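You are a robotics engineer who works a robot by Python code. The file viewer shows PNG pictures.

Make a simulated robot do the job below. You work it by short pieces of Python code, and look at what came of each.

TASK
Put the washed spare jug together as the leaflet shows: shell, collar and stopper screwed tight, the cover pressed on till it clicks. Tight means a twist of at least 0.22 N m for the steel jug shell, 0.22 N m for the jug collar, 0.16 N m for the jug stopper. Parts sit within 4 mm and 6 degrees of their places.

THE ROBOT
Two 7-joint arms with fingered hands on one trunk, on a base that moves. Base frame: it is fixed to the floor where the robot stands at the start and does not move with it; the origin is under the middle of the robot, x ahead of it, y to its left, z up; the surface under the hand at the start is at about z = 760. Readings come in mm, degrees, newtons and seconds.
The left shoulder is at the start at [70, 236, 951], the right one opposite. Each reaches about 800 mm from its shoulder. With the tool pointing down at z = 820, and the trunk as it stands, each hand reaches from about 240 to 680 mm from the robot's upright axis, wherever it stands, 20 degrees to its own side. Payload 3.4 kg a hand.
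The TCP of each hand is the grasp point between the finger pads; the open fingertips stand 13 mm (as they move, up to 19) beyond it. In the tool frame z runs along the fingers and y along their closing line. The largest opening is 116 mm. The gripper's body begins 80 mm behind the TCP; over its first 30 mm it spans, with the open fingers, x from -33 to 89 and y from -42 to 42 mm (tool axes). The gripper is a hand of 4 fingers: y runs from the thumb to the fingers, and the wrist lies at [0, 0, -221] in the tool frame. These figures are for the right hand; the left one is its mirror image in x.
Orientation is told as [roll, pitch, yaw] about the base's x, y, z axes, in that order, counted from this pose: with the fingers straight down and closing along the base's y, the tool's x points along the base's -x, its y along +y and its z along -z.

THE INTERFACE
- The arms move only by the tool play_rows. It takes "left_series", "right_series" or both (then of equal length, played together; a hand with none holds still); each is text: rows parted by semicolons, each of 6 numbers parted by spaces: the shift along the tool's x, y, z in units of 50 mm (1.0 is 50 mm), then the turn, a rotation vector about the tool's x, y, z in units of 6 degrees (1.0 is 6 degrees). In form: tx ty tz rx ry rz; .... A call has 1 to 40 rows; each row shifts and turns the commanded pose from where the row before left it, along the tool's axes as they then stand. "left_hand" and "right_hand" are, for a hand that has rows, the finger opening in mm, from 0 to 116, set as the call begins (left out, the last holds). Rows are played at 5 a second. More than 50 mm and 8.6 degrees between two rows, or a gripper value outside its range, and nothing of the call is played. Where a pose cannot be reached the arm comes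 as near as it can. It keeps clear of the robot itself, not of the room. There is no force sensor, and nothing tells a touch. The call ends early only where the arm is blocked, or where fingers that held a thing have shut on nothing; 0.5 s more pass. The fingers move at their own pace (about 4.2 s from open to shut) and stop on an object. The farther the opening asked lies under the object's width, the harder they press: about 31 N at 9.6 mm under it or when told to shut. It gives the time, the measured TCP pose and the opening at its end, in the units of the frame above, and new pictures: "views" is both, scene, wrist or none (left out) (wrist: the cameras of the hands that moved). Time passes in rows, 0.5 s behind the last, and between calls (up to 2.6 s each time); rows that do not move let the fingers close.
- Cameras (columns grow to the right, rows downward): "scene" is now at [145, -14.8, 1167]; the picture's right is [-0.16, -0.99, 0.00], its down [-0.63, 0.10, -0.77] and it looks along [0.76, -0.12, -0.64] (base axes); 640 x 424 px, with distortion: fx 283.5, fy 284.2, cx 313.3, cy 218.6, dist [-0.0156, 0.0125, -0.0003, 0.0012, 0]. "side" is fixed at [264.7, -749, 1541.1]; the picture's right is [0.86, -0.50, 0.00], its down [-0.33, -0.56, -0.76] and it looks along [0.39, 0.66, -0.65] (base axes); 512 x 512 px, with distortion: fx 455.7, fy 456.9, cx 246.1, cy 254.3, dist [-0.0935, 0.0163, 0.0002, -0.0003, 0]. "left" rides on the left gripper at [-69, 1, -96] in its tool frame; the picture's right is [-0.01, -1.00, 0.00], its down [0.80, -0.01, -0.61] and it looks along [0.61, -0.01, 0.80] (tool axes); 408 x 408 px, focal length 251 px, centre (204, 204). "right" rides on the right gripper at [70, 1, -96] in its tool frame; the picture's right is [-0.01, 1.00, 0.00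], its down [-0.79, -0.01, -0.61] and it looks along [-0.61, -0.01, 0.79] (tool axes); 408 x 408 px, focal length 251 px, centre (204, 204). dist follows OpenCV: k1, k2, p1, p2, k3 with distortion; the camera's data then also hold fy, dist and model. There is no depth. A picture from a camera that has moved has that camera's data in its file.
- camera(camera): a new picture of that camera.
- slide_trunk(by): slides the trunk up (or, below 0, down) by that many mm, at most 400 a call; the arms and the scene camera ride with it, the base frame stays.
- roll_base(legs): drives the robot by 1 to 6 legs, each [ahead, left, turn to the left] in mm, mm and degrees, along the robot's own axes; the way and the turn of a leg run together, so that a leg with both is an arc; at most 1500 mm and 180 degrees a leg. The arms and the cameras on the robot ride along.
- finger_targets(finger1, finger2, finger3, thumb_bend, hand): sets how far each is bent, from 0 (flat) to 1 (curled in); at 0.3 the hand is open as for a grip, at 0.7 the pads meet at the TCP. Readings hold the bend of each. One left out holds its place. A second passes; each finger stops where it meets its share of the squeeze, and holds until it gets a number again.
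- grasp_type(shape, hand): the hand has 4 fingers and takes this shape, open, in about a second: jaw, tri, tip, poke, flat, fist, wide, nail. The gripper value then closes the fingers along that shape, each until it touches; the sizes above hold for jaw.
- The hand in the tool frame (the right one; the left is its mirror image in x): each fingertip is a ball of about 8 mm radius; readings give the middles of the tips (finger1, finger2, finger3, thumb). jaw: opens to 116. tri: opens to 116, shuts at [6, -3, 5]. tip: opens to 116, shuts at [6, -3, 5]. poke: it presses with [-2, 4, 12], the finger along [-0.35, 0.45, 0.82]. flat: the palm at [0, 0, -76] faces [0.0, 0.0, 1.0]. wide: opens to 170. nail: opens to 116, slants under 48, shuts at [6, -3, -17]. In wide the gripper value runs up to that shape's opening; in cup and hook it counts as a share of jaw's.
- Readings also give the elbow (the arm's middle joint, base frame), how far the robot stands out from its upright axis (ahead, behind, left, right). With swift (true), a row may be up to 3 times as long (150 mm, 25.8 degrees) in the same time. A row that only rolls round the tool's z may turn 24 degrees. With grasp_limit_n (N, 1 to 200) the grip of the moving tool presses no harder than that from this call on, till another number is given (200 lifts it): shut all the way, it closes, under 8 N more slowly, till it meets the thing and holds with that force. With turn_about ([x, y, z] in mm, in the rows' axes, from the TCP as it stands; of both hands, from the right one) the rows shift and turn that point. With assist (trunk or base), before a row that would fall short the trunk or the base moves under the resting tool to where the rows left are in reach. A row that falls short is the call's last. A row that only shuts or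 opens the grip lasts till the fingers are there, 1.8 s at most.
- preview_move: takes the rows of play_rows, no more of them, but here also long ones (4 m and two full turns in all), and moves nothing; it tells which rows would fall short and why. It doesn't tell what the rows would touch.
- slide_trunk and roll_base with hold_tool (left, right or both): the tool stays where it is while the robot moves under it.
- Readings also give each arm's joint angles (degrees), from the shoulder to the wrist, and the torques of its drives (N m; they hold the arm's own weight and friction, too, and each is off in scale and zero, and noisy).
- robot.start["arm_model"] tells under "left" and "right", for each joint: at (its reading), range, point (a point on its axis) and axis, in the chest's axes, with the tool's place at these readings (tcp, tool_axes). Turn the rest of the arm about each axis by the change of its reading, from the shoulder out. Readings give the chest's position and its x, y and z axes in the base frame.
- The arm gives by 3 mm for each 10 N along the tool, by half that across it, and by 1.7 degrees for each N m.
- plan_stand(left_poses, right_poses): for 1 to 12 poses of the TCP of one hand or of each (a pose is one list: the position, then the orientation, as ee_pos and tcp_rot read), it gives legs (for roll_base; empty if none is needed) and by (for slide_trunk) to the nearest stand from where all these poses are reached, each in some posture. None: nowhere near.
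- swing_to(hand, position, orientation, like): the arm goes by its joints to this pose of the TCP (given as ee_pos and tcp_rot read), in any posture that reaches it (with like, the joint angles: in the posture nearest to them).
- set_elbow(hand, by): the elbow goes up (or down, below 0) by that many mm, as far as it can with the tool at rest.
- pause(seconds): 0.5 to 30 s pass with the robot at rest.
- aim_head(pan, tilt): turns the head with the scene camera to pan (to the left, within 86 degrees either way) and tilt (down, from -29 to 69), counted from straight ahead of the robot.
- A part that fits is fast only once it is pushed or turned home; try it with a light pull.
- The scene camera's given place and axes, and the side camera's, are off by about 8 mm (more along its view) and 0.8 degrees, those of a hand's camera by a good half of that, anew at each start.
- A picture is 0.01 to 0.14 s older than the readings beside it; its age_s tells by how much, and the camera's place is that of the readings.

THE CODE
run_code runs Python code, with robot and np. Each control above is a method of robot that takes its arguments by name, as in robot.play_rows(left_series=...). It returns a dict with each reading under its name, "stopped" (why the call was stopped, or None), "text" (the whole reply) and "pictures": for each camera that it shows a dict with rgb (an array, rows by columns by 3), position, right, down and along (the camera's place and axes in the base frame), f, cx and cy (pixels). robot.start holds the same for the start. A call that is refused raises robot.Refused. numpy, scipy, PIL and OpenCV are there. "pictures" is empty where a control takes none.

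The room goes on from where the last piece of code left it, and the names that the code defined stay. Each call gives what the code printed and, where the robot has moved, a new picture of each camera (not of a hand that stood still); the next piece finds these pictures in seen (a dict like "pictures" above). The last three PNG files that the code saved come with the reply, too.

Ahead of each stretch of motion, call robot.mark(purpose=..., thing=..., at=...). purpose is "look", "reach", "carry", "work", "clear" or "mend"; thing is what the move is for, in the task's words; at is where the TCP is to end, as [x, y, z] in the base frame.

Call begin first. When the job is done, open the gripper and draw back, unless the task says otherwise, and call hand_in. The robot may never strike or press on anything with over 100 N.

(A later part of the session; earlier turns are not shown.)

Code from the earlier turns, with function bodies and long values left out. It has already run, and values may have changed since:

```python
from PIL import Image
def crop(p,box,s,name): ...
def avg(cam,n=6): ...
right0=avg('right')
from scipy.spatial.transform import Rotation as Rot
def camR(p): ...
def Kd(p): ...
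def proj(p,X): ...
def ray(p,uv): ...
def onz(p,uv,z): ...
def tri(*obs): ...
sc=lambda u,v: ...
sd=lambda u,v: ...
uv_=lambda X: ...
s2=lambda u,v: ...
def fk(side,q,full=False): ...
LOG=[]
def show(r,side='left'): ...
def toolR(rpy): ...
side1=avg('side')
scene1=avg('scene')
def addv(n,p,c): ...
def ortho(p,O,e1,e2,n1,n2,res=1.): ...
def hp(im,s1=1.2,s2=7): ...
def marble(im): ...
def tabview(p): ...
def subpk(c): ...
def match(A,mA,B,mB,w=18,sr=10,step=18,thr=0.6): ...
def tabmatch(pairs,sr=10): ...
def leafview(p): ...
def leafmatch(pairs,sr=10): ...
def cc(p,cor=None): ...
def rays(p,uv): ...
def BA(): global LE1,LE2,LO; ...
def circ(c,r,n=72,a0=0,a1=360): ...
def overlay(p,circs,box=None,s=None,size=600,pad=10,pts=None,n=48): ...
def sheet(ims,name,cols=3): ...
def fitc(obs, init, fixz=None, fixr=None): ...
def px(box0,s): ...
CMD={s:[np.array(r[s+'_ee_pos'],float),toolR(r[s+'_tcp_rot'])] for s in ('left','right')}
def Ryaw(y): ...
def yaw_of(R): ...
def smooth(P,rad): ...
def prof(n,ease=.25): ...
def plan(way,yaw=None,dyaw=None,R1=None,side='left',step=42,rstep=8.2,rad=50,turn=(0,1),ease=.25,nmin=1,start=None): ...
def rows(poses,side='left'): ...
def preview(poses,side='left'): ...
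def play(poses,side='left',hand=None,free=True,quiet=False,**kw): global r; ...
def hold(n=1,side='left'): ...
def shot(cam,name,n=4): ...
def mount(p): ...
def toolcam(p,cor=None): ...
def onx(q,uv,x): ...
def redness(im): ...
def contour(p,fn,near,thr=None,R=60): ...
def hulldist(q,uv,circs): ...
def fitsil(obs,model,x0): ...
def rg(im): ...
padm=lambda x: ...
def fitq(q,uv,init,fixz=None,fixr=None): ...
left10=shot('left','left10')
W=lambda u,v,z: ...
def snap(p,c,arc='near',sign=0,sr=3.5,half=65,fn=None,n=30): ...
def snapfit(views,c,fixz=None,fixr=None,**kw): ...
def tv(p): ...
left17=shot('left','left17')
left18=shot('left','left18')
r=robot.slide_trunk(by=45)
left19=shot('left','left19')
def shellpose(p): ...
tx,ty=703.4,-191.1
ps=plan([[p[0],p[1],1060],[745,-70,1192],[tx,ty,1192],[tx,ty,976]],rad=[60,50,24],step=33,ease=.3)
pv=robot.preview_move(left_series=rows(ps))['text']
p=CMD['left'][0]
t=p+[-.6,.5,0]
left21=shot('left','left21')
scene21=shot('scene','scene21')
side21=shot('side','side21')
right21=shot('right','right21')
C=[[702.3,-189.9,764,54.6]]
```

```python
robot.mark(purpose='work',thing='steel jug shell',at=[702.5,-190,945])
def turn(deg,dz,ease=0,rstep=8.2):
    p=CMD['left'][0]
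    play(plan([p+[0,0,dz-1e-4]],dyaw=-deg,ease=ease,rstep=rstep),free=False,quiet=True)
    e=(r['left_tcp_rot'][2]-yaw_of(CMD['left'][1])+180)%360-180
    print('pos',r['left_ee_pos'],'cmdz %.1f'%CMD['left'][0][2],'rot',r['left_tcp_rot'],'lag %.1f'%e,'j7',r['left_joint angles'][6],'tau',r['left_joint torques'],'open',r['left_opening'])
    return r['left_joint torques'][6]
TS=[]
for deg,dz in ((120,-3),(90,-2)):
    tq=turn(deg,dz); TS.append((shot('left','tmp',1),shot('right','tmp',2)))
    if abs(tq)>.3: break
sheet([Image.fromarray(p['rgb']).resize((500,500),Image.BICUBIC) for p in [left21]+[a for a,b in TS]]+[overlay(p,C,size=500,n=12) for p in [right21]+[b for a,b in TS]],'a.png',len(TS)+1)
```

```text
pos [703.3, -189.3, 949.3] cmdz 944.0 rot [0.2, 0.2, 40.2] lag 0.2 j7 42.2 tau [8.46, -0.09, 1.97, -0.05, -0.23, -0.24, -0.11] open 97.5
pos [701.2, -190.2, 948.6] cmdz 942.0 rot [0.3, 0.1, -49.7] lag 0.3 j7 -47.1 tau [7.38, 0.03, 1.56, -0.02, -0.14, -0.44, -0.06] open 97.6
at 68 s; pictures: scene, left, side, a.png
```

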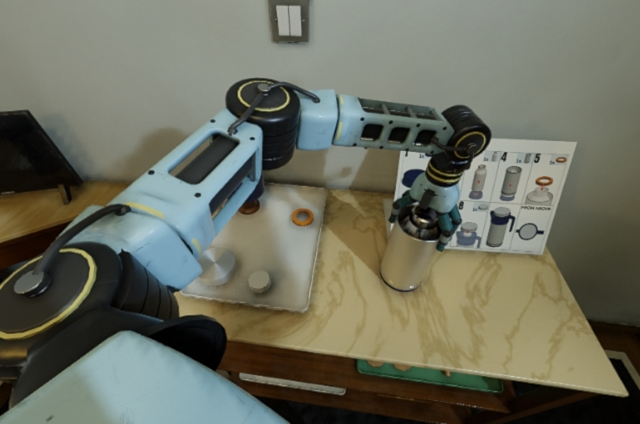

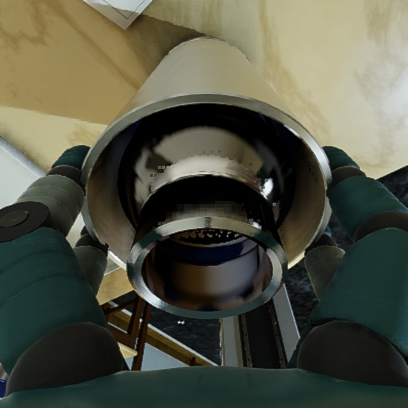

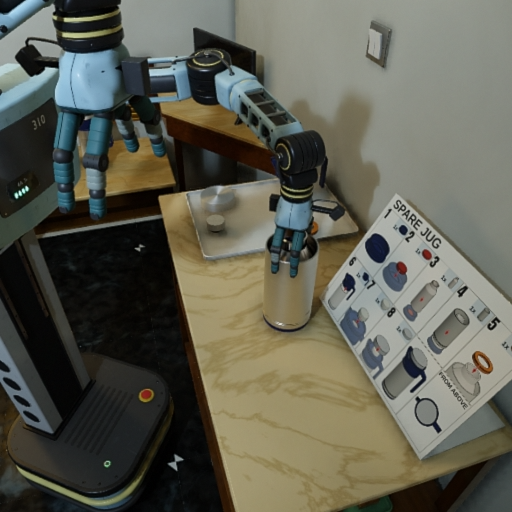

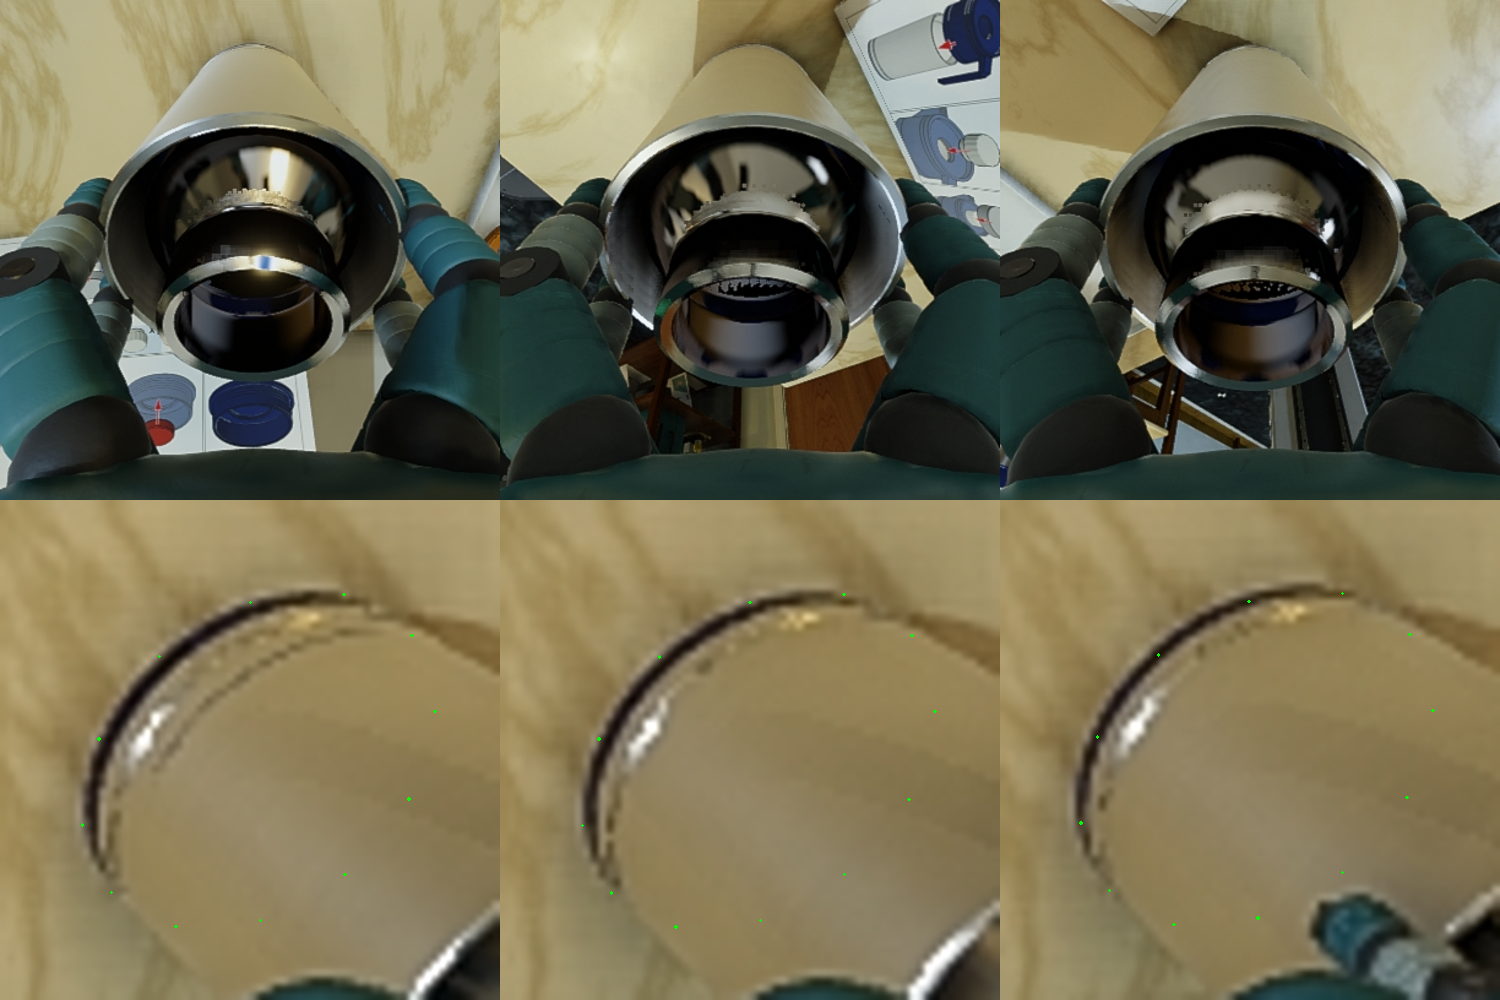

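```python
for deg,dz in ((48,-.5),(24,-.25),(24,-.25),(22,-.25)):
    tq=turn(deg,dz)
    if abs(tq)>.4: break
left22=shot('left','left22'); right22=shot('right','right22'); side22=shot('side','side22');scene22=shot('scene','scene22')
sheet([overlay(p,C,size=500,n=12) for p in (scene22,side22,right22)],'a.png')
```

```text
pos [701.6, -190.5, 948.3] cmdz 941.5 rot [0.3, 0.0, -97.9] lag 0.1 j7 -95.0 tau [7.1, 0.16, 1.85, -0.09, -0.19, -0.4, -0.05] open 97.6
pos [701.8, -190.5, 948.1] cmdz 941.2 rot [0.2, 0.0, -122.0] lag 0.0 j7 -119.1 tau [8.32, 0.34, 2.47, -0.03, -0.18, -0.33, -0.08] open 97.6
pos [702.0, -189.0, 946.6] cmdz 941.0 rot [0.3, 0.1, -145.6] lag 0.4 j7 -142.6 tau [7.28, -1.51, 2.0, -0.06, 0.2, -0.57, -0.07] open 97.4
pos [702.0, -188.9, 946.4] cmdz 940.7 rot [0.2, 0.3, -167.7] lag 0.3 j7 -164.5 tau [6.41, -0.74, 1.52, 0.73, 0.34, -0.26, -0.13] open 97.4
at 73 s; pictures: scene, left, side, a.png
```

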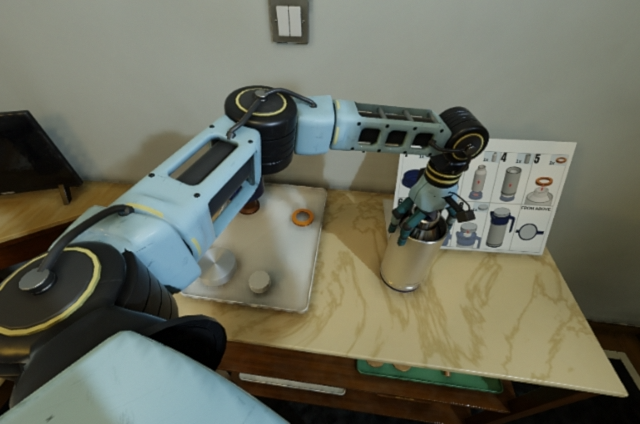

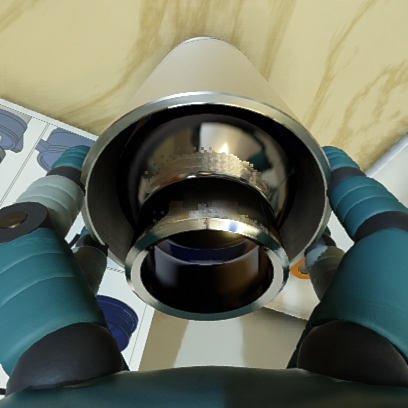

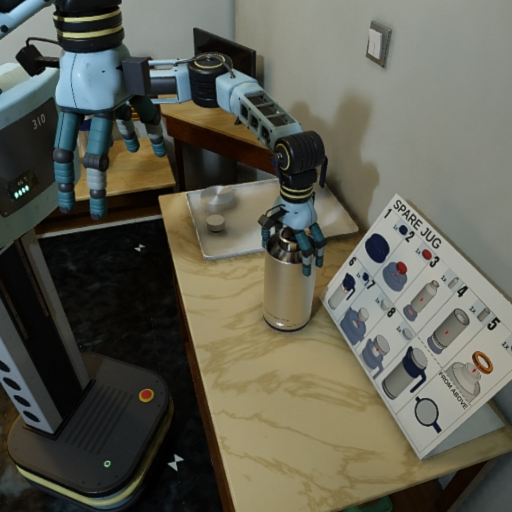

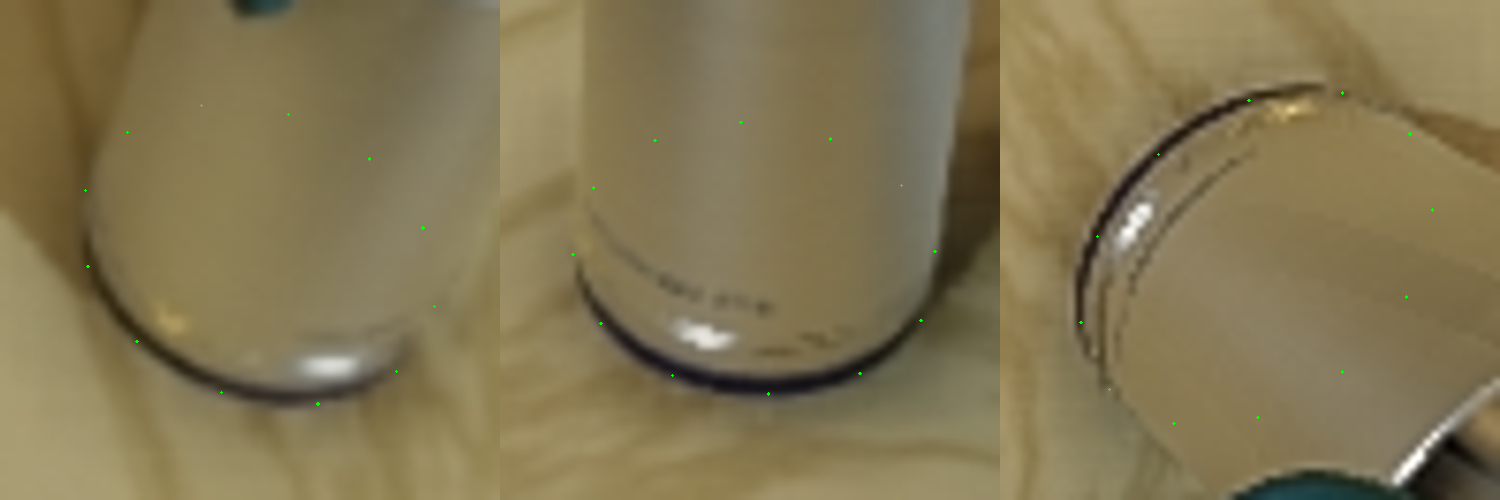

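```python
def rollposes(deg,start,per=23.5):
    n=int(np.ceil(abs(deg)/per)); p,Rr=start
    return [(p.copy(),Rr@Rot.from_euler('z',-deg*(i+1)/n,degrees=True).as_matrix()) for i in range(n)]
p,Rr=CMD['left']; up=(np.r_[p[:2],946.],Rr)
play([up,up]+rollposes(235,up),hand=122)
play(hold(1),hand=0,free=False); print(r['left_fingertips'])
left23=shot('left','left23'); print(shellpose(left23)[0])
```

```text
t 76.5 stop None pos [702.2, -189.3, 945.1] rot [0.2, 0.2, 67.1] open 124.6 
 q [98.5, 26.4, -108.7, 72.0, -77.9, 78.1, 69.5] tau [14.62, -0.53, 5.7, -0.84, 0.01, 0.09, -0.01] elbow [683.8, 112.0, 1224.7] chest [222.7, 139.9, 1195.7]
 meas-cmd [-0.3  0.9 -0.9] [-0.11, 0.26, 0.12]
t 77.7 stop None pos [702.5, -189.5, 945.1] rot [0.3, 0.3, 67.1] open 103.3 
 q [98.5, 26.5, -108.7, 72.0, -77.8, 78.1, 69.4] tau [13.81, -0.08, 5.61, -0.53, 0.15, 0.05, -0.02] elbow [683.8, 112.0, 1224.7] chest [223.1, 139.8, 1195.7]
 meas-cmd [ 0.1  0.4 -0.6] [-0.12, 0.3, 0.08]
[[-18.6, 58.1, 5.9], [19.4, 56.4, 4.8], [19.0, -56.6, 6.2], [-19.4, -55.3, 6.1]]
(array([  0.3,   0.8, -16.2,  50.5]), 1.86)
at 78 s; pictures: scene, left, side
```

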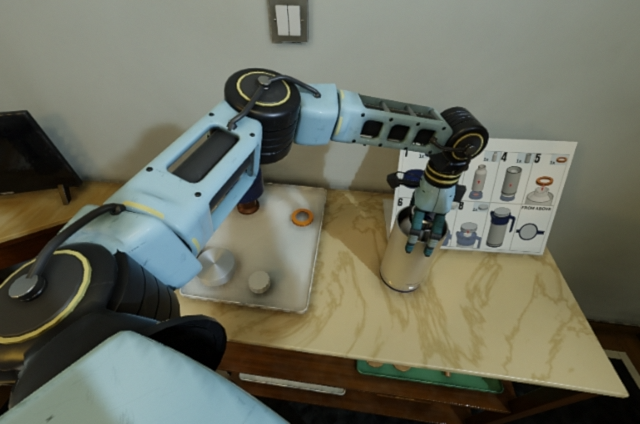

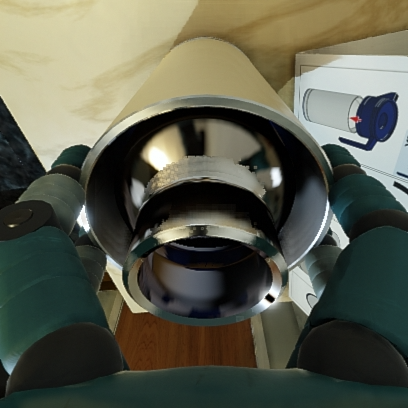

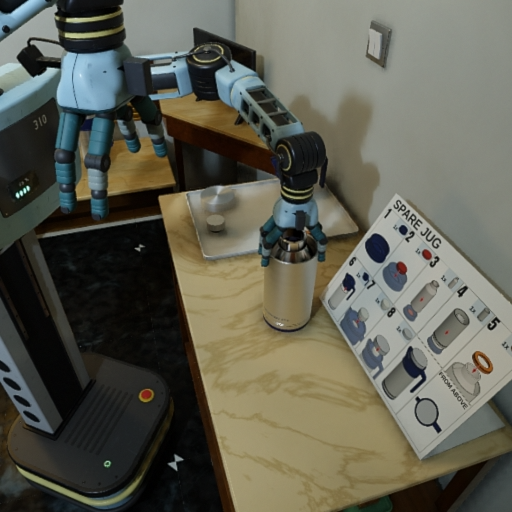

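```python
for deg,dz in ((24,-6),)+((24,-.3),)*8:
    tq=turn(deg,dz)
    if abs(tq)>.3: break
left24=shot('left','left24'); right24=shot('right','right24'); side24=shot('side','side24');scene24=shot('scene','scene24')
sheet([overlay(p,C,size=500,n=12) for p in (scene24,side24,right24)],'a.png')
```

```text
pos [700.8, -189.4, 945.4] cmdz 939.7 rot [0.2, 0.3, 43.3] lag 0.3 j7 45.3 tau [8.58, -0.97, 2.23, 0.51, 0.05, -0.07, -0.1] open 102.2
pos [701.0, -189.4, 945.1] cmdz 939.4 rot [0.2, 0.1, 19.1] lag 0.1 j7 21.3 tau [8.31, -0.95, 2.31, -0.56, -0.33, -0.3, -0.09] open 101.9
pos [701.5, -190.6, 944.0] cmdz 939.1 rot [0.3, 0.0, -4.7] lag 0.3 j7 -2.4 tau [9.04, -0.4, 2.42, -0.49, -0.4, -0.4, -0.08] open 101.5
pos [701.4, -190.5, 943.6] cmdz 938.8 rot [0.2, 0.4, -28.7] lag 0.3 j7 -26.7 tau [8.43, -0.45, 2.2, -0.19, -0.26, -0.29, -0.1] open 101.2
pos [701.9, -190.7, 944.1] cmdz 938.5 rot [0.1, 0.3, -52.9] lag 0.1 j7 -50.6 tau [8.68, -0.65, 2.52, -0.61, -0.17, -0.35, -0.08] open 101.1
pos [701.9, -190.7, 943.8] cmdz 938.2 rot [0.3, 0.2, -76.8] lag 0.2 j7 -74.2 tau [8.53, -0.29, 2.32, -0.49, -0.16, -0.39, -0.09] open 101.1
pos [701.9, -190.8, 943.6] cmdz 937.9 rot [0.4, 0.3, -100.9] lag 0.1 j7 -98.0 tau [8.84, -0.04, 2.54, -0.37, -0.18, -0.42, -0.1] open 100.9
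pos [701.0, -189.7, 943.4] cmdz 937.6 rot [0.3, 0.5, -124.5] lag 0.5 j7 -121.5 tau [8.26, -0.23, 2.52, 0.4, 0.11, -0.3, -0.2] open 100.9
pos [701.4, -190.1, 943.2] cmdz 937.3 rot [0.2, 0.5, -148.0] lag 1.0 j7 -145.0 tau [8.35, -0.34, 2.8, 0.03, 0.11, -0.39, -0.46] open 100.5
at 89 s; pictures: scene, left, side, a.png
```

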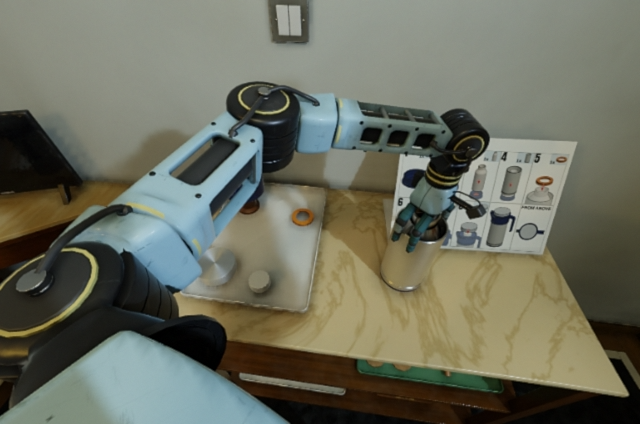

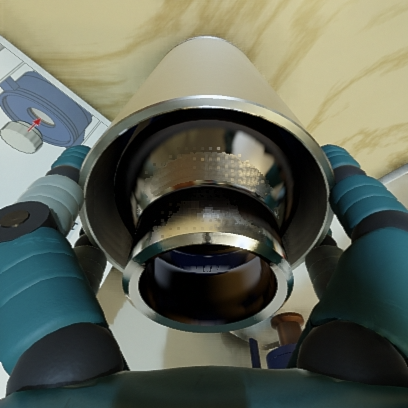

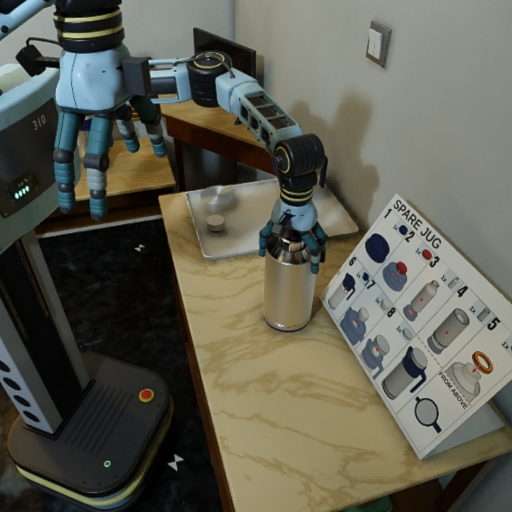

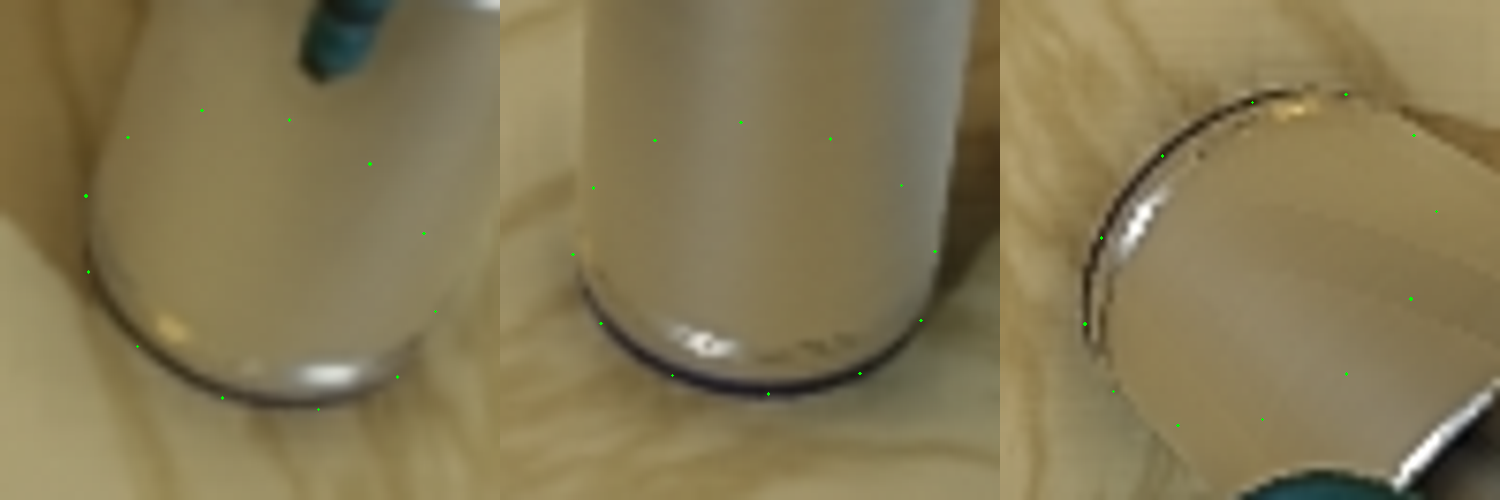

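```python
robot.mark(purpose='clear',thing='steel jug shell',at=[702,-190,1005])
p,Rr=CMD['left']; up=(np.r_[p[:2],943.],Rr)
play([up,up]+plan([[p[0],p[1],1005]],start=up,step=28,ease=.3),hand=120,quiet=True)
left25=shot('left','left25')
robot.mark(purpose='reach',thing='orange seal ring',at=[929,46,778])
ps=plan([[725,-130,1030],[929.2,46,940],[929.2,46,815]],yaw=-105,rad=[40,80],step=44)
pv=robot.preview_move(left_series=rows(ps))['text']; print(len(ps),pv)
if 'every row' in pv:
    play(ps,hand=70); print(r['left_fingertips'])
    left26=shot('left','left26'); scene26=shot('scene','scene26'); side26=shot('side','side26'); right26=shot('right','right26')
    crop(left25,(80,20,330,270),4,'a.png'); crop(left26,(0,0,408,408),3.2,'b.png')
```

```text
14 every row is in reach
left fingertips at the last pose, as now bent (base frame): [[990.0, 10.0, 812.0], [1000.0, 47.0, 811.0], [869.0, 82.0, 812.0], [859.0, 45.0, 812.0]]
t 94.4 stop None pos [928.9, 45.1, 815.4] rot [0.0, 0.2, -105.5] open 69.6 
 q [78.0, 52.6, -103.4, 51.6, -81.3, 67.5, -147.7] tau [12.16, 1.51, 4.23, -0.61, 0.0, -0.02, 0.04] elbow [717.9, 233.5, 1152.1] chest [223.8, 140.3, 1196.6]
 meas-cmd [-0.3 -0.9  0.4] [0.19, -0.05, -0.5]
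[[-18.1, 43.3, 4.6], [19.4, 42.9, 5.3], [18.2, -43.8, 4.9], [-20.3, -43.3, 5.0]]
at 94 s; pictures: scene, left, side, a.png, b.png
```

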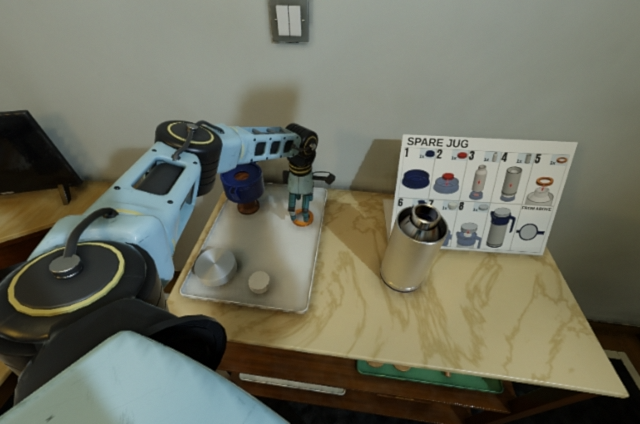

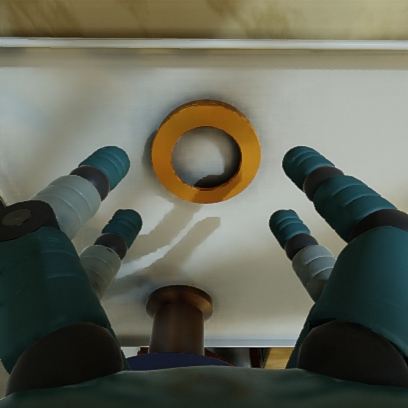

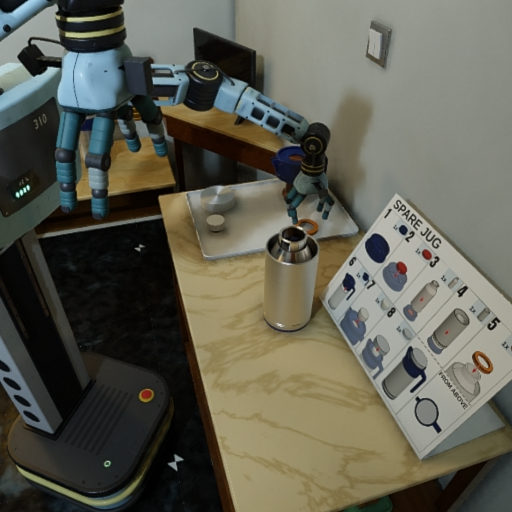

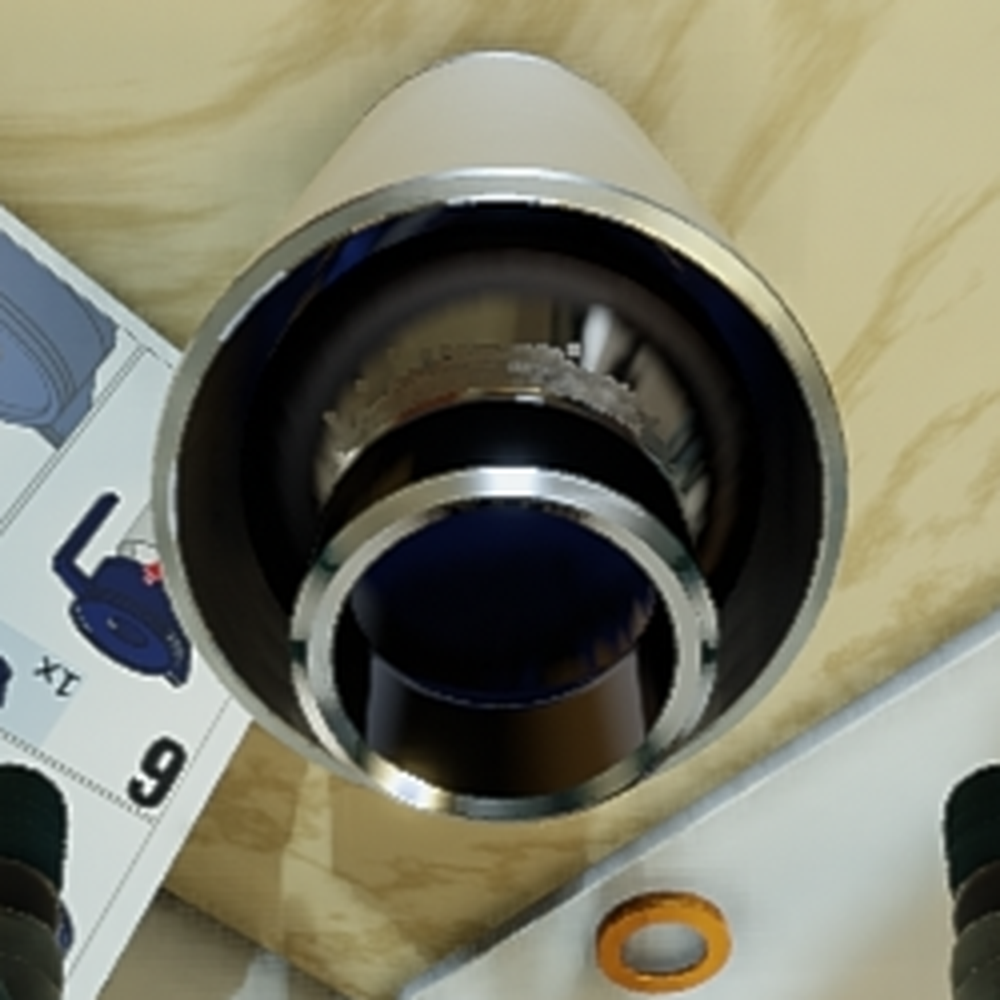

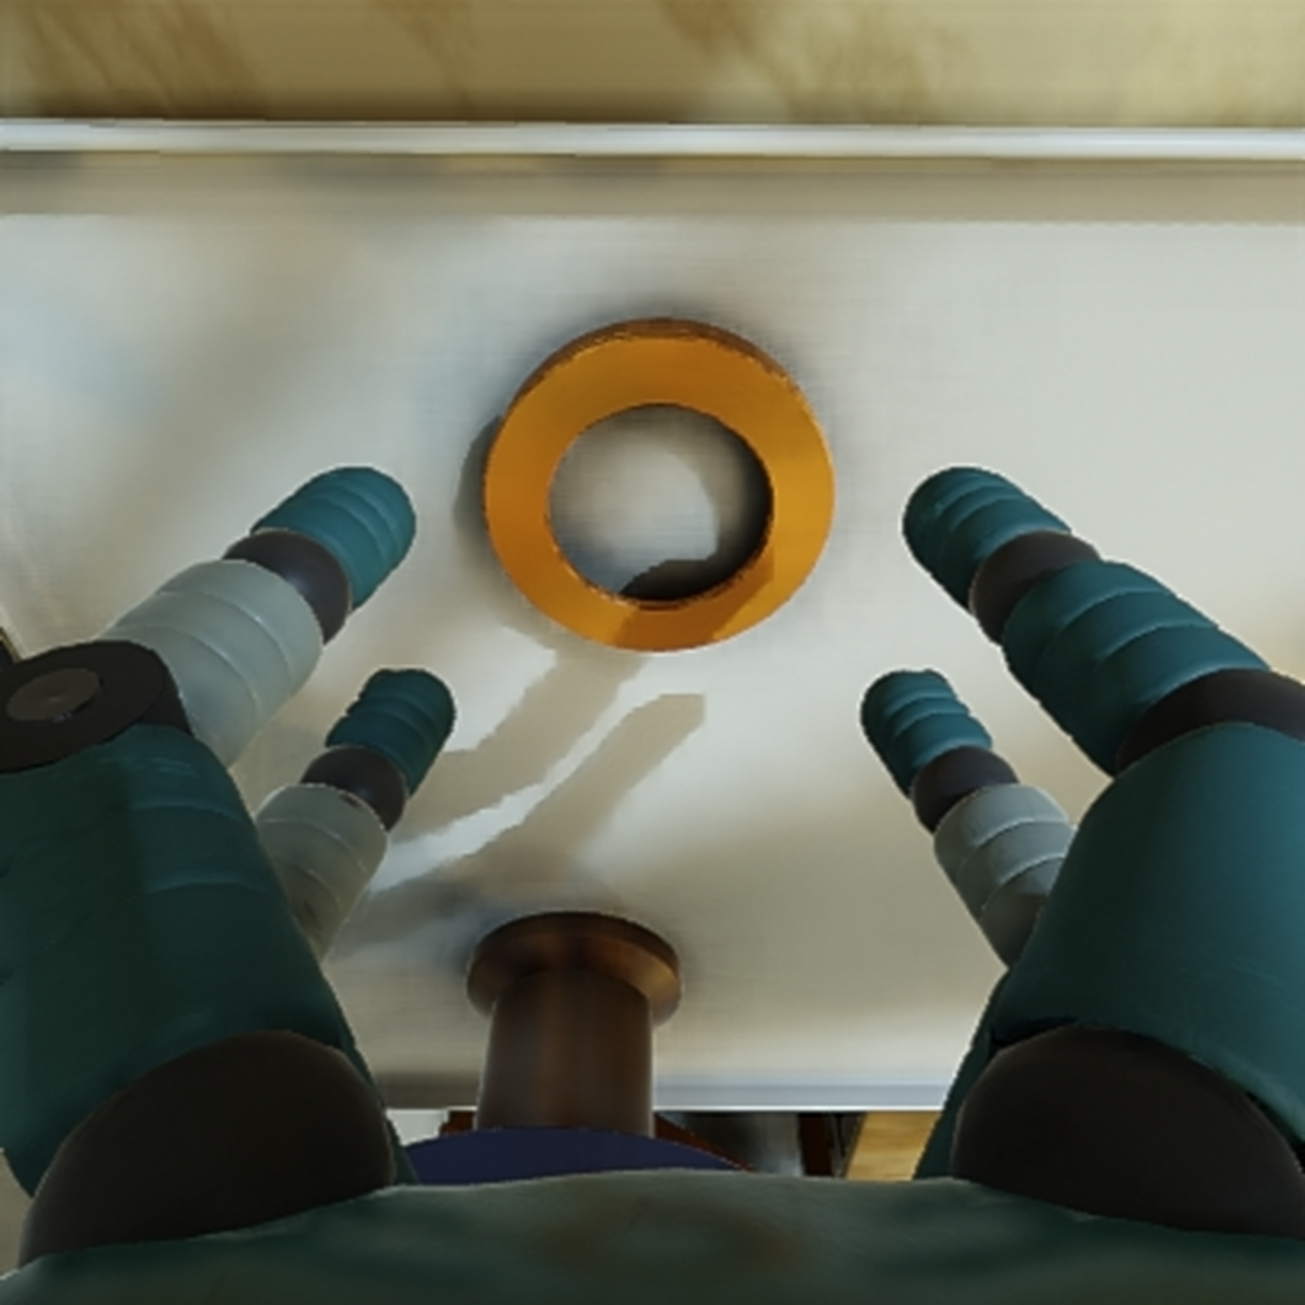

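```python
orange=lambda im:im[...,0].astype(np.float32)-im[...,2]
red=lambda im:im[...,0].astype(np.float32)
print(snapfit([left26,left10,scene1,side1,right0],[929.2,46,775,33.8],arc='far',sign=-1,fn=orange,half=80,sr=2.5))
T=tv(left26)
for z in (38,40,42):
    print(snapfit([T],[0,0,z,33.8],fixz=z,arc='far',sign=-1,fn=orange,half=100,sr=4),snapfit([T],[0,0,z,22],fixz=z,arc='near',sign=1,fn=orange,half=70,sr=4))
for z in (48,50): print('bot',snapfit([T],[0,0,z,33.8],fixz=z,fixr=33.8,arc='near',sign=-1,fn=orange,half=45,sr=2.5))
a25=px((80,20),4)
print('neck',fitq(cc(left25),a25(290,660,718,655,505,466,505,822),[702,-190,990,27.7],fixr=27.7),'shell',fitq(cc(left25),a25(152,490,849,485,500,167),[702,-190,957,53.9],fixr=53.9))
```

```text
(array([929. ,  44.1, 774.4,  32.3]), 0.46)
(array([-2.6,  0.4, 38. , 32.6]), 0.11) (array([-2.6,  0.4, 38. , 20.8]), 0.12)
(array([-1.6,  0.4, 40. , 33.1]), 0.11) (array([-1.6,  0.3, 40. , 21.1]), 0.12)
(array([-0.5,  0.4, 42. , 33.6]), 0.12) (array([-0.5,  0.3, 42. , 21.4]), 0.12)
bot (array([-0.8,  0.1, 48. , 33.8]), 0.32)
bot (array([-0.3,  0. , 50. , 33.8]), 0.28)
neck (array([ 701.4, -191. ,  992.4,   27.7]), 0.12) shell (array([ 702.6, -190.6,  958.8,   53.9]), 0.0)
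at 94 s; pictures: none, as the robot has not moved
```

```python
p,Rr=CMD['left']; t=p+Rr@np.array([-1.1,0.3,0])
play(plan([[t[0],t[1],803],[t[0],t[1],776.3]],step=15,rad=8),free=False)
play(hold(3),hand=0,grasp_limit_n=9,free=False); print(r['left_fingertips'])
left27=shot('left','left27')
robot.mark(purpose='carry',thing='orange seal ring',at=[702,-191,1000])
p=CMD['left'][0].copy(); Rr=CMD['left'][1]
ps=[(p+[0,0,4],Rr),(p+[0,0,12],Rr)]
ps+=plan([[p[0],p[1],930],[735,-120,1045],[702,-190.8,1045],[702,-190.8,1018]],start=ps[-1],yaw=-60,rad=[80,35,22],step=42,turn=(.1,.9))
pv=robot.preview_move(left_series=rows(ps))['text']; print(len(ps),pv)
if 'every row' in pv and 45<r['left_opening']<60:
    play(ps); print(r['left_fingertips'])
    left28=shot('left','left28'); scene28=shot('scene','scene28'); side28=shot('side','side28'); right28=shot('right','right28')
    sheet([Image.fromarray(p['rgb']).crop((80,60,330,310)).resize((750,750),Image.BICUBIC) for p in (left27,left28)],'a.png')
```

```text
t 95.7 stop None pos [929.9, 43.7, 778.1] rot [0.1, 0.2, -105.5] open 69.6 
 q [72.5, 47.6, -102.4, 43.3, -79.3, 64.0, -151.3] tau [11.18, 1.88, 3.11, -0.97, 0.01, -0.1, 0.0] elbow [710.2, 215.3, 1129.1] chest [221.6, 141.9, 1196.7]
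 meas-cmd [ 0.8 -0.8  1.8] [0.17, -0.15, -0.33]
t 97.5 stop None pos [929.9, 43.4, 778.2] rot [0.1, 0.2, -105.5] open 50.5 
 q [72.5, 47.6, -102.4, 43.2, -79.3, 64.0, -151.3] tau [10.9, 2.9, 3.27, -0.51, 0.01, -0.03, -0.01] elbow [710.2, 215.3, 1129.1] chest [221.6, 141.8, 1196.6]
 meas-cmd [ 0.8 -1.1  1.9] [0.17, -0.15, -0.33]
[[-18.8, 35.2, 3.7], [19.4, 35.6, 3.1], [19.4, -33.1, 3.6], [-18.9, -32.3, 3.6]]
18 every row is in reach
left fingertips at the last pose, as now bent (base frame): [[742.0, -190.0, 1014.0], [723.0, -157.0, 1014.0], [665.0, -191.0, 1014.0], [685.0, -223.0, 1014.0]]
t 102.4 stop None pos [701.7, -192.0, 1018.8] rot [-0.2, -0.2, -59.8] open 50.7 
 q [101.3, 27.1, -99.8, 71.0, -79.1, 88.6, -57.5] tau [13.94, 0.13, 5.71, -0.5, -0.08, -0.09, 0.0] elbow [685.0, 116.1, 1241.9] chest [220.9, 141.1, 1196.8]
 meas-cmd [-0.3 -1.2  0.8] [-0.27, 0.07, 0.2]
[[-19.0, 34.5, 5.2], [19.0, 34.9, 5.4], [19.4, -33.1, 3.6], [-18.9, -32.3, 3.6]]
at 102 s; pictures: scene, left, side, a.png
```

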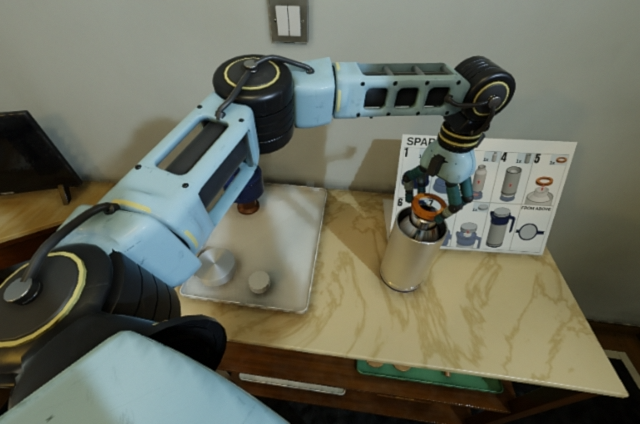

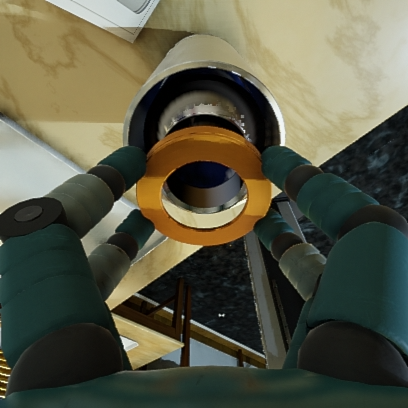

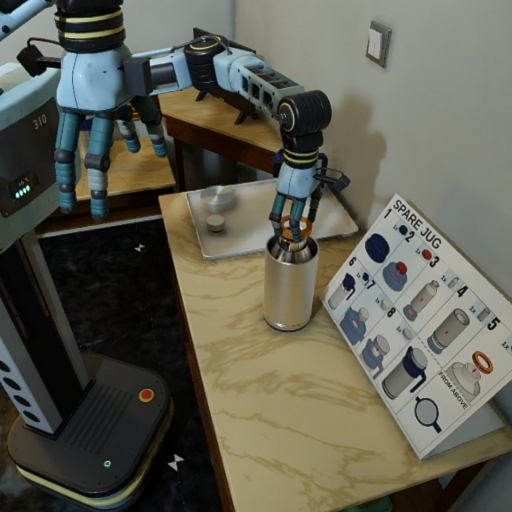

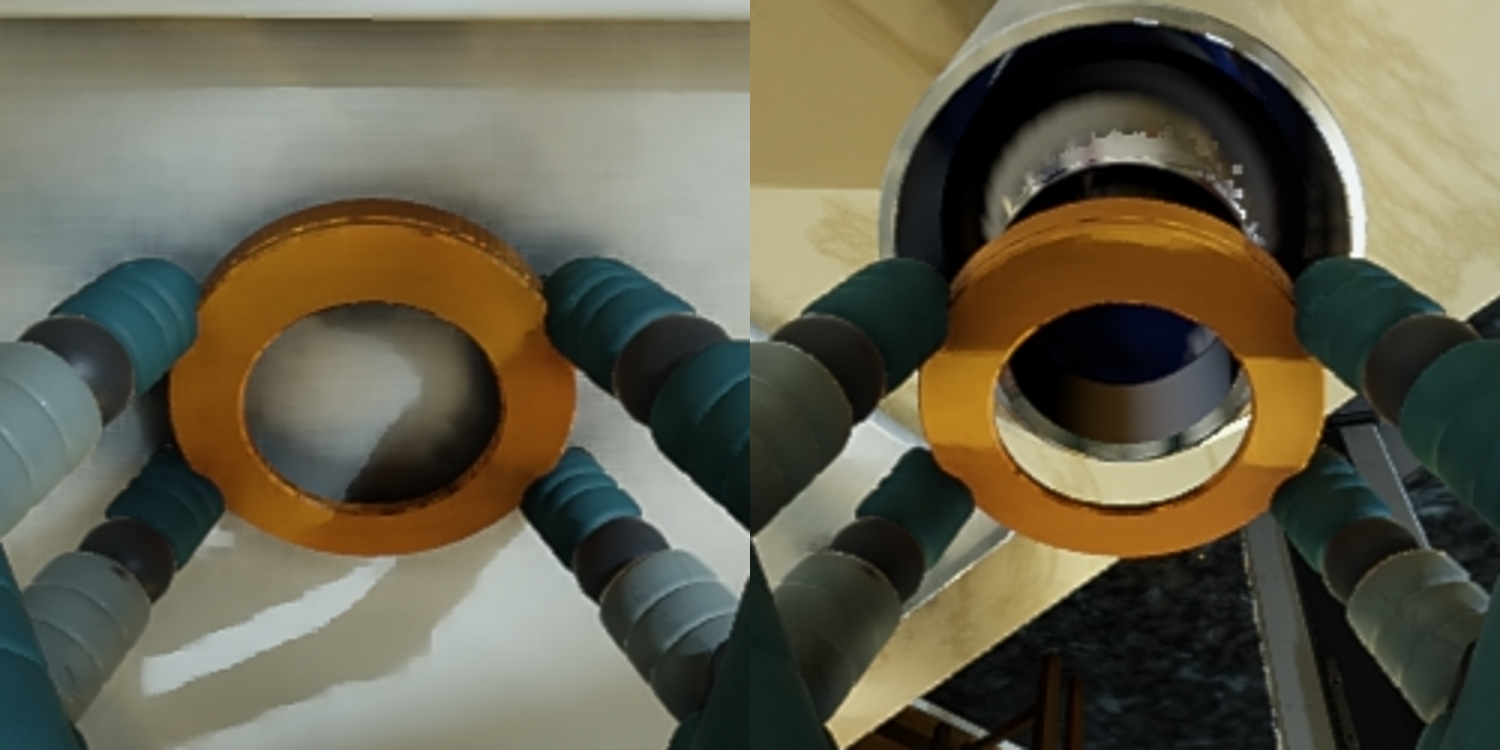

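```python
T=tv(left28); q=cc(T); a28=px((80-250,60),3)
print('ring',snapfit([T],[0,1,3.5,33.3],fixr=33.3,arc='far',sign=-1,fn=orange,half=100,sr=4),snapfit([T],[0,1,3.5,21.2],fixz=3.5,arc='near',sign=1,fn=orange,half=70,sr=4))
for z in (25,27,29): print('neck',fitq(q,a28(1135,462,1040,428,1225,425,1085,453,1185,451),[0,0,z,27.7],fixz=z,fixr=27.7))
for z in (58,60,62): print('shell',snapfit([T],[0,0,z,50.5],fixz=z,arc='near',sign=1,half=95,sr=4))
c=snapfit([scene26,side26,scene28,side28,left25,left28],[702,-190.7,958.5,50.5],arc='near',sign=1,half=95,sr=2.5); print(c)
print(snapfit([scene26,side26,left25,right26],[702,-190.7,992,22.9],arc='all',sign=1,sr=2.5))
```

```text
ring (array([ 0.2,  1.4,  2.9, 33.3]), 1.02) (array([ 0.9,  1.5,  3.5, 21.4]), 0.24)
neck (array([-0.1, -0.4, 25. , 27.7]), 0.52)
neck (array([ 1.6, -0.4, 27. , 27.7]), 0.48)
neck (array([ 3.3, -0.5, 29. , 27.7]), 0.44)
shell (array([ 1.4,  1.5, 58. , 50.3]), 0.32)
shell (array([ 2.4,  1.5, 60. , 50.9]), 0.32)
shell (array([ 3.3,  1.5, 62. , 51.5]), 0.15)
(array([ 702.6, -190.5,  959.1,   50.2]), 0.38)
(array([ 702.6, -190.2,  990.9,   22.9]), 0.38)
at 102 s; pictures: none, as the robot has not moved
```

```python
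for z in (26,27,28): print(snapfit([T],[1.5,.5,z,27.7],fixz=z,fixr=27.7,arc='far',sign=1,half=45,sr=3))
print(snapfit([T],[1.5,.5,50,27.7],fixz=50,fixr=27.7,arc='near',sign=1,half=45,sr=4))
overlay(T,[[1.6,1.0,27,27.7]],size=900,pad=25).save('a.png')
```

```text
(array([ 1.5,  1.1, 26. , 27.7]), 0.52)
(array([ 2.3,  0.9, 27. , 27.7]), 0.62)
(array([ 3.2,  1.1, 28. , 27.7]), 0.52)
(array([ 1.4,  0.9, 50. , 27.7]), 0.69)
at 102 s; pictures: a.png
```

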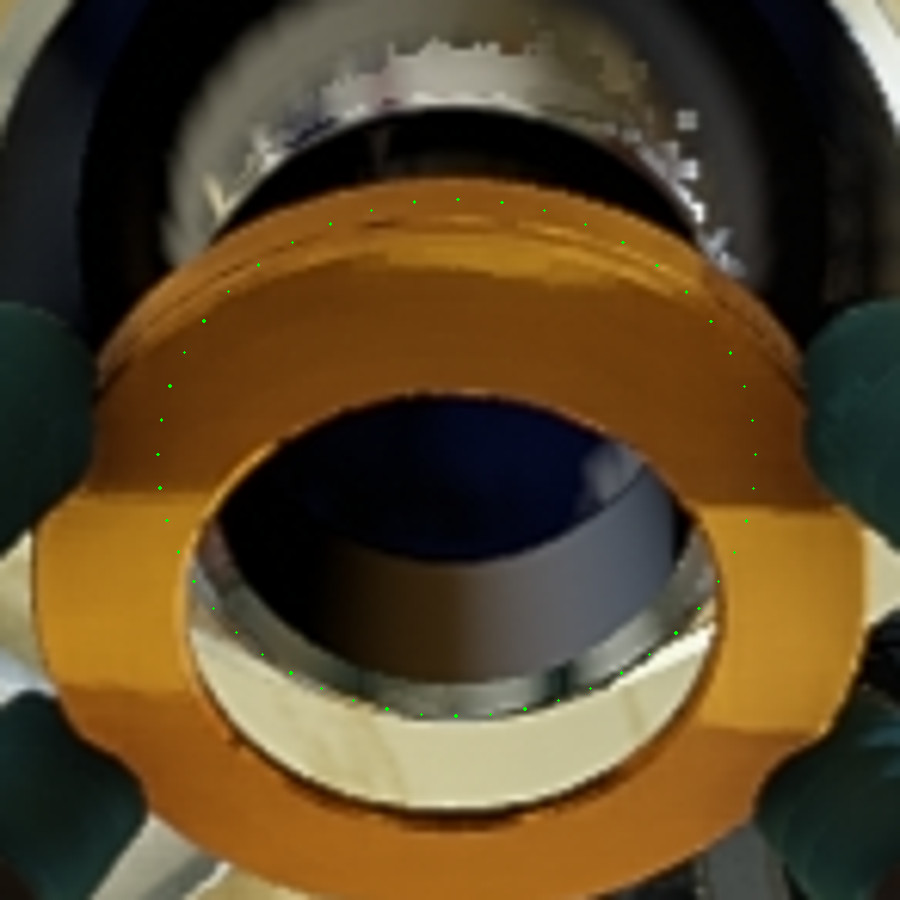

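```python
p,Rr=CMD['left']; t=p+Rr@np.array([0.9,-0.3,0])
play(plan([t-[0,0,5],t-[0,0,21]],step=6,rad=3),free=False); print(r['left_fingertips'])
left29=shot('left','left29'); T=tv(left29)
print('ring',snapfit([T],[0,1,3.5,33.3],fixr=33.3,arc='far',sign=-1,fn=orange,half=100,sr=4),'shell',snapfit([T],[0.5,1.5,39,50.5],fixr=50.5,arc='near',sign=1,half=85,sr=4))
```

```text
t 103.9 stop None pos [701.7, -191.4, 996.8] rot [-0.2, -0.2, -59.8] open 50.4 
 q [99.4, 27.6, -100.5, 72.0, -80.2, 86.5, -57.0] tau [13.99, 0.14, 5.62, -0.81, 0.01, -0.04, 0.0] elbow [684.6, 117.2, 1231.8] chest [220.9, 141.2, 1196.8]
 meas-cmd [ 0.5 -0.8 -0.5] [-0.27, 0.07, 0.13]
[[-19.1, 35.0, 5.4], [19.0, 34.9, 5.4], [18.7, -33.0, 5.1], [-18.9, -32.3, 3.6]]
ring (array([ 0. ,  1.5,  3. , 33.3]), 0.96) shell (array([ 0.1,  1.3, 38.4, 50.5]), 0.34)
at 104 s; pictures: scene, left, side
```

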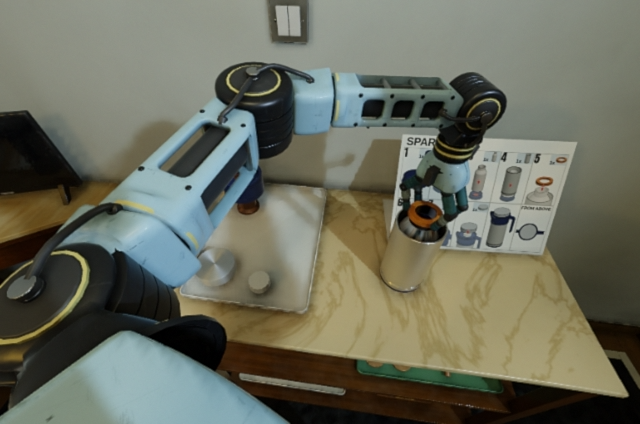

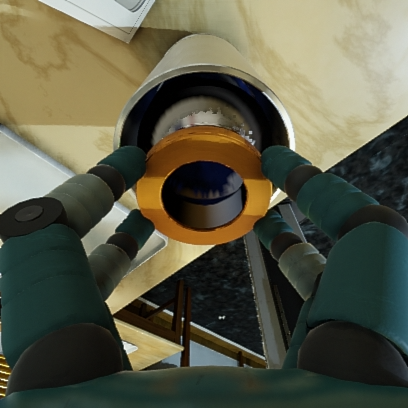

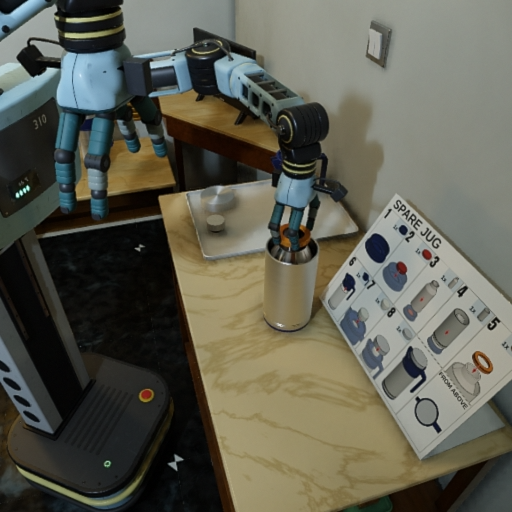

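```python
p,Rr=CMD['left']
play([(p-[0,0,2.5],Rr)],free=False)
left30=shot('left','left30'); T=tv(left30)
print('ring',snapfit([T],[0,1,3,33.3],fixr=33.3,arc='far',sign=-1,fn=orange,half=100,sr=4),'shell',snapfit([T],[0.5,1.5,37,50.5],fixr=50.5,arc='near',sign=1,half=85,sr=4))
robot.mark(purpose='clear',thing='orange seal ring',at=[702,-191,1025])
p,Rr=CMD['left']; up=(p+[0,0,1],Rr)
play([up,up,up]+plan([[p[0],p[1],1026]],start=up,step=16,ease=.3),hand=85,grasp_limit_n=200)
left31=shot('left','left31'); scene31=shot('scene','scene31'); side31=shot('side','side31')
crop(left31,(80,20,330,270),4,'a.png')
T=tv(left31)
print('ring',snapfit([T],[0,1,33,33.3],fixr=33.3,arc='far',sign=-1,fn=orange,half=100,sr=4),'shell',snapfit([T],[0.5,1.5,67,50.5],fixr=50.5,arc='near',sign=1,half=85,sr=4))
ps=plan([[725,-140,1045],[1001.8,211.5,1010],[1001.8,211.5,930]],yaw=-18,rad=[25,50],step=44)
preview(ps)
```

```text
t 104.9 stop None pos [701.8, -191.0, 995.8] rot [0.1, 0.2, -59.9] open 50.3 
 q [99.3, 27.1, -100.6, 71.3, -80.2, 86.8, -57.3] tau [12.36, -0.28, 4.33, -0.97, -0.04, 0.02, -0.05] elbow [683.5, 115.7, 1232.5] chest [220.4, 141.5, 1196.9]
 meas-cmd [ 0.6 -0.4  1. ] [0.22, 0.01, 0.03]
ring (array([ 0.2,  1.4,  2.6, 33.3]), 0.94) shell (array([ 0. ,  0.8, 37.1, 50.5]), 0.3)
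t 107.3 stop None pos [701.0, -190.7, 1025.7] rot [0.2, 0.2, -59.9] open 86.8 
 q [102.9, 26.7, -101.1, 70.6, -77.5, 89.1, -57.7] tau [14.66, -0.55, 5.34, -1.38, 0.03, 0.05, -0.03] elbow [683.4, 117.0, 1247.5] chest [220.8, 141.2, 1197.1]
 meas-cmd [-0.2 -0.1 -0.3] [0.27, -0.07, 0.03]
ring (array([-0.9,  1.4, 31.3, 33.3]), 0.22) shell (array([-0.3,  1. , 66.4, 50.5]), 0.35)
17 rows; every row is in reach
left fingertips at the last pose, as now bent (base frame): [[1036.0, 255.0, 925.0], [1000.0, 266.0, 925.0], [969.0, 170.0, 925.0], [1005.0, 158.0, 925.0]]
at 107 s; pictures: scene, left, side, a.png
```

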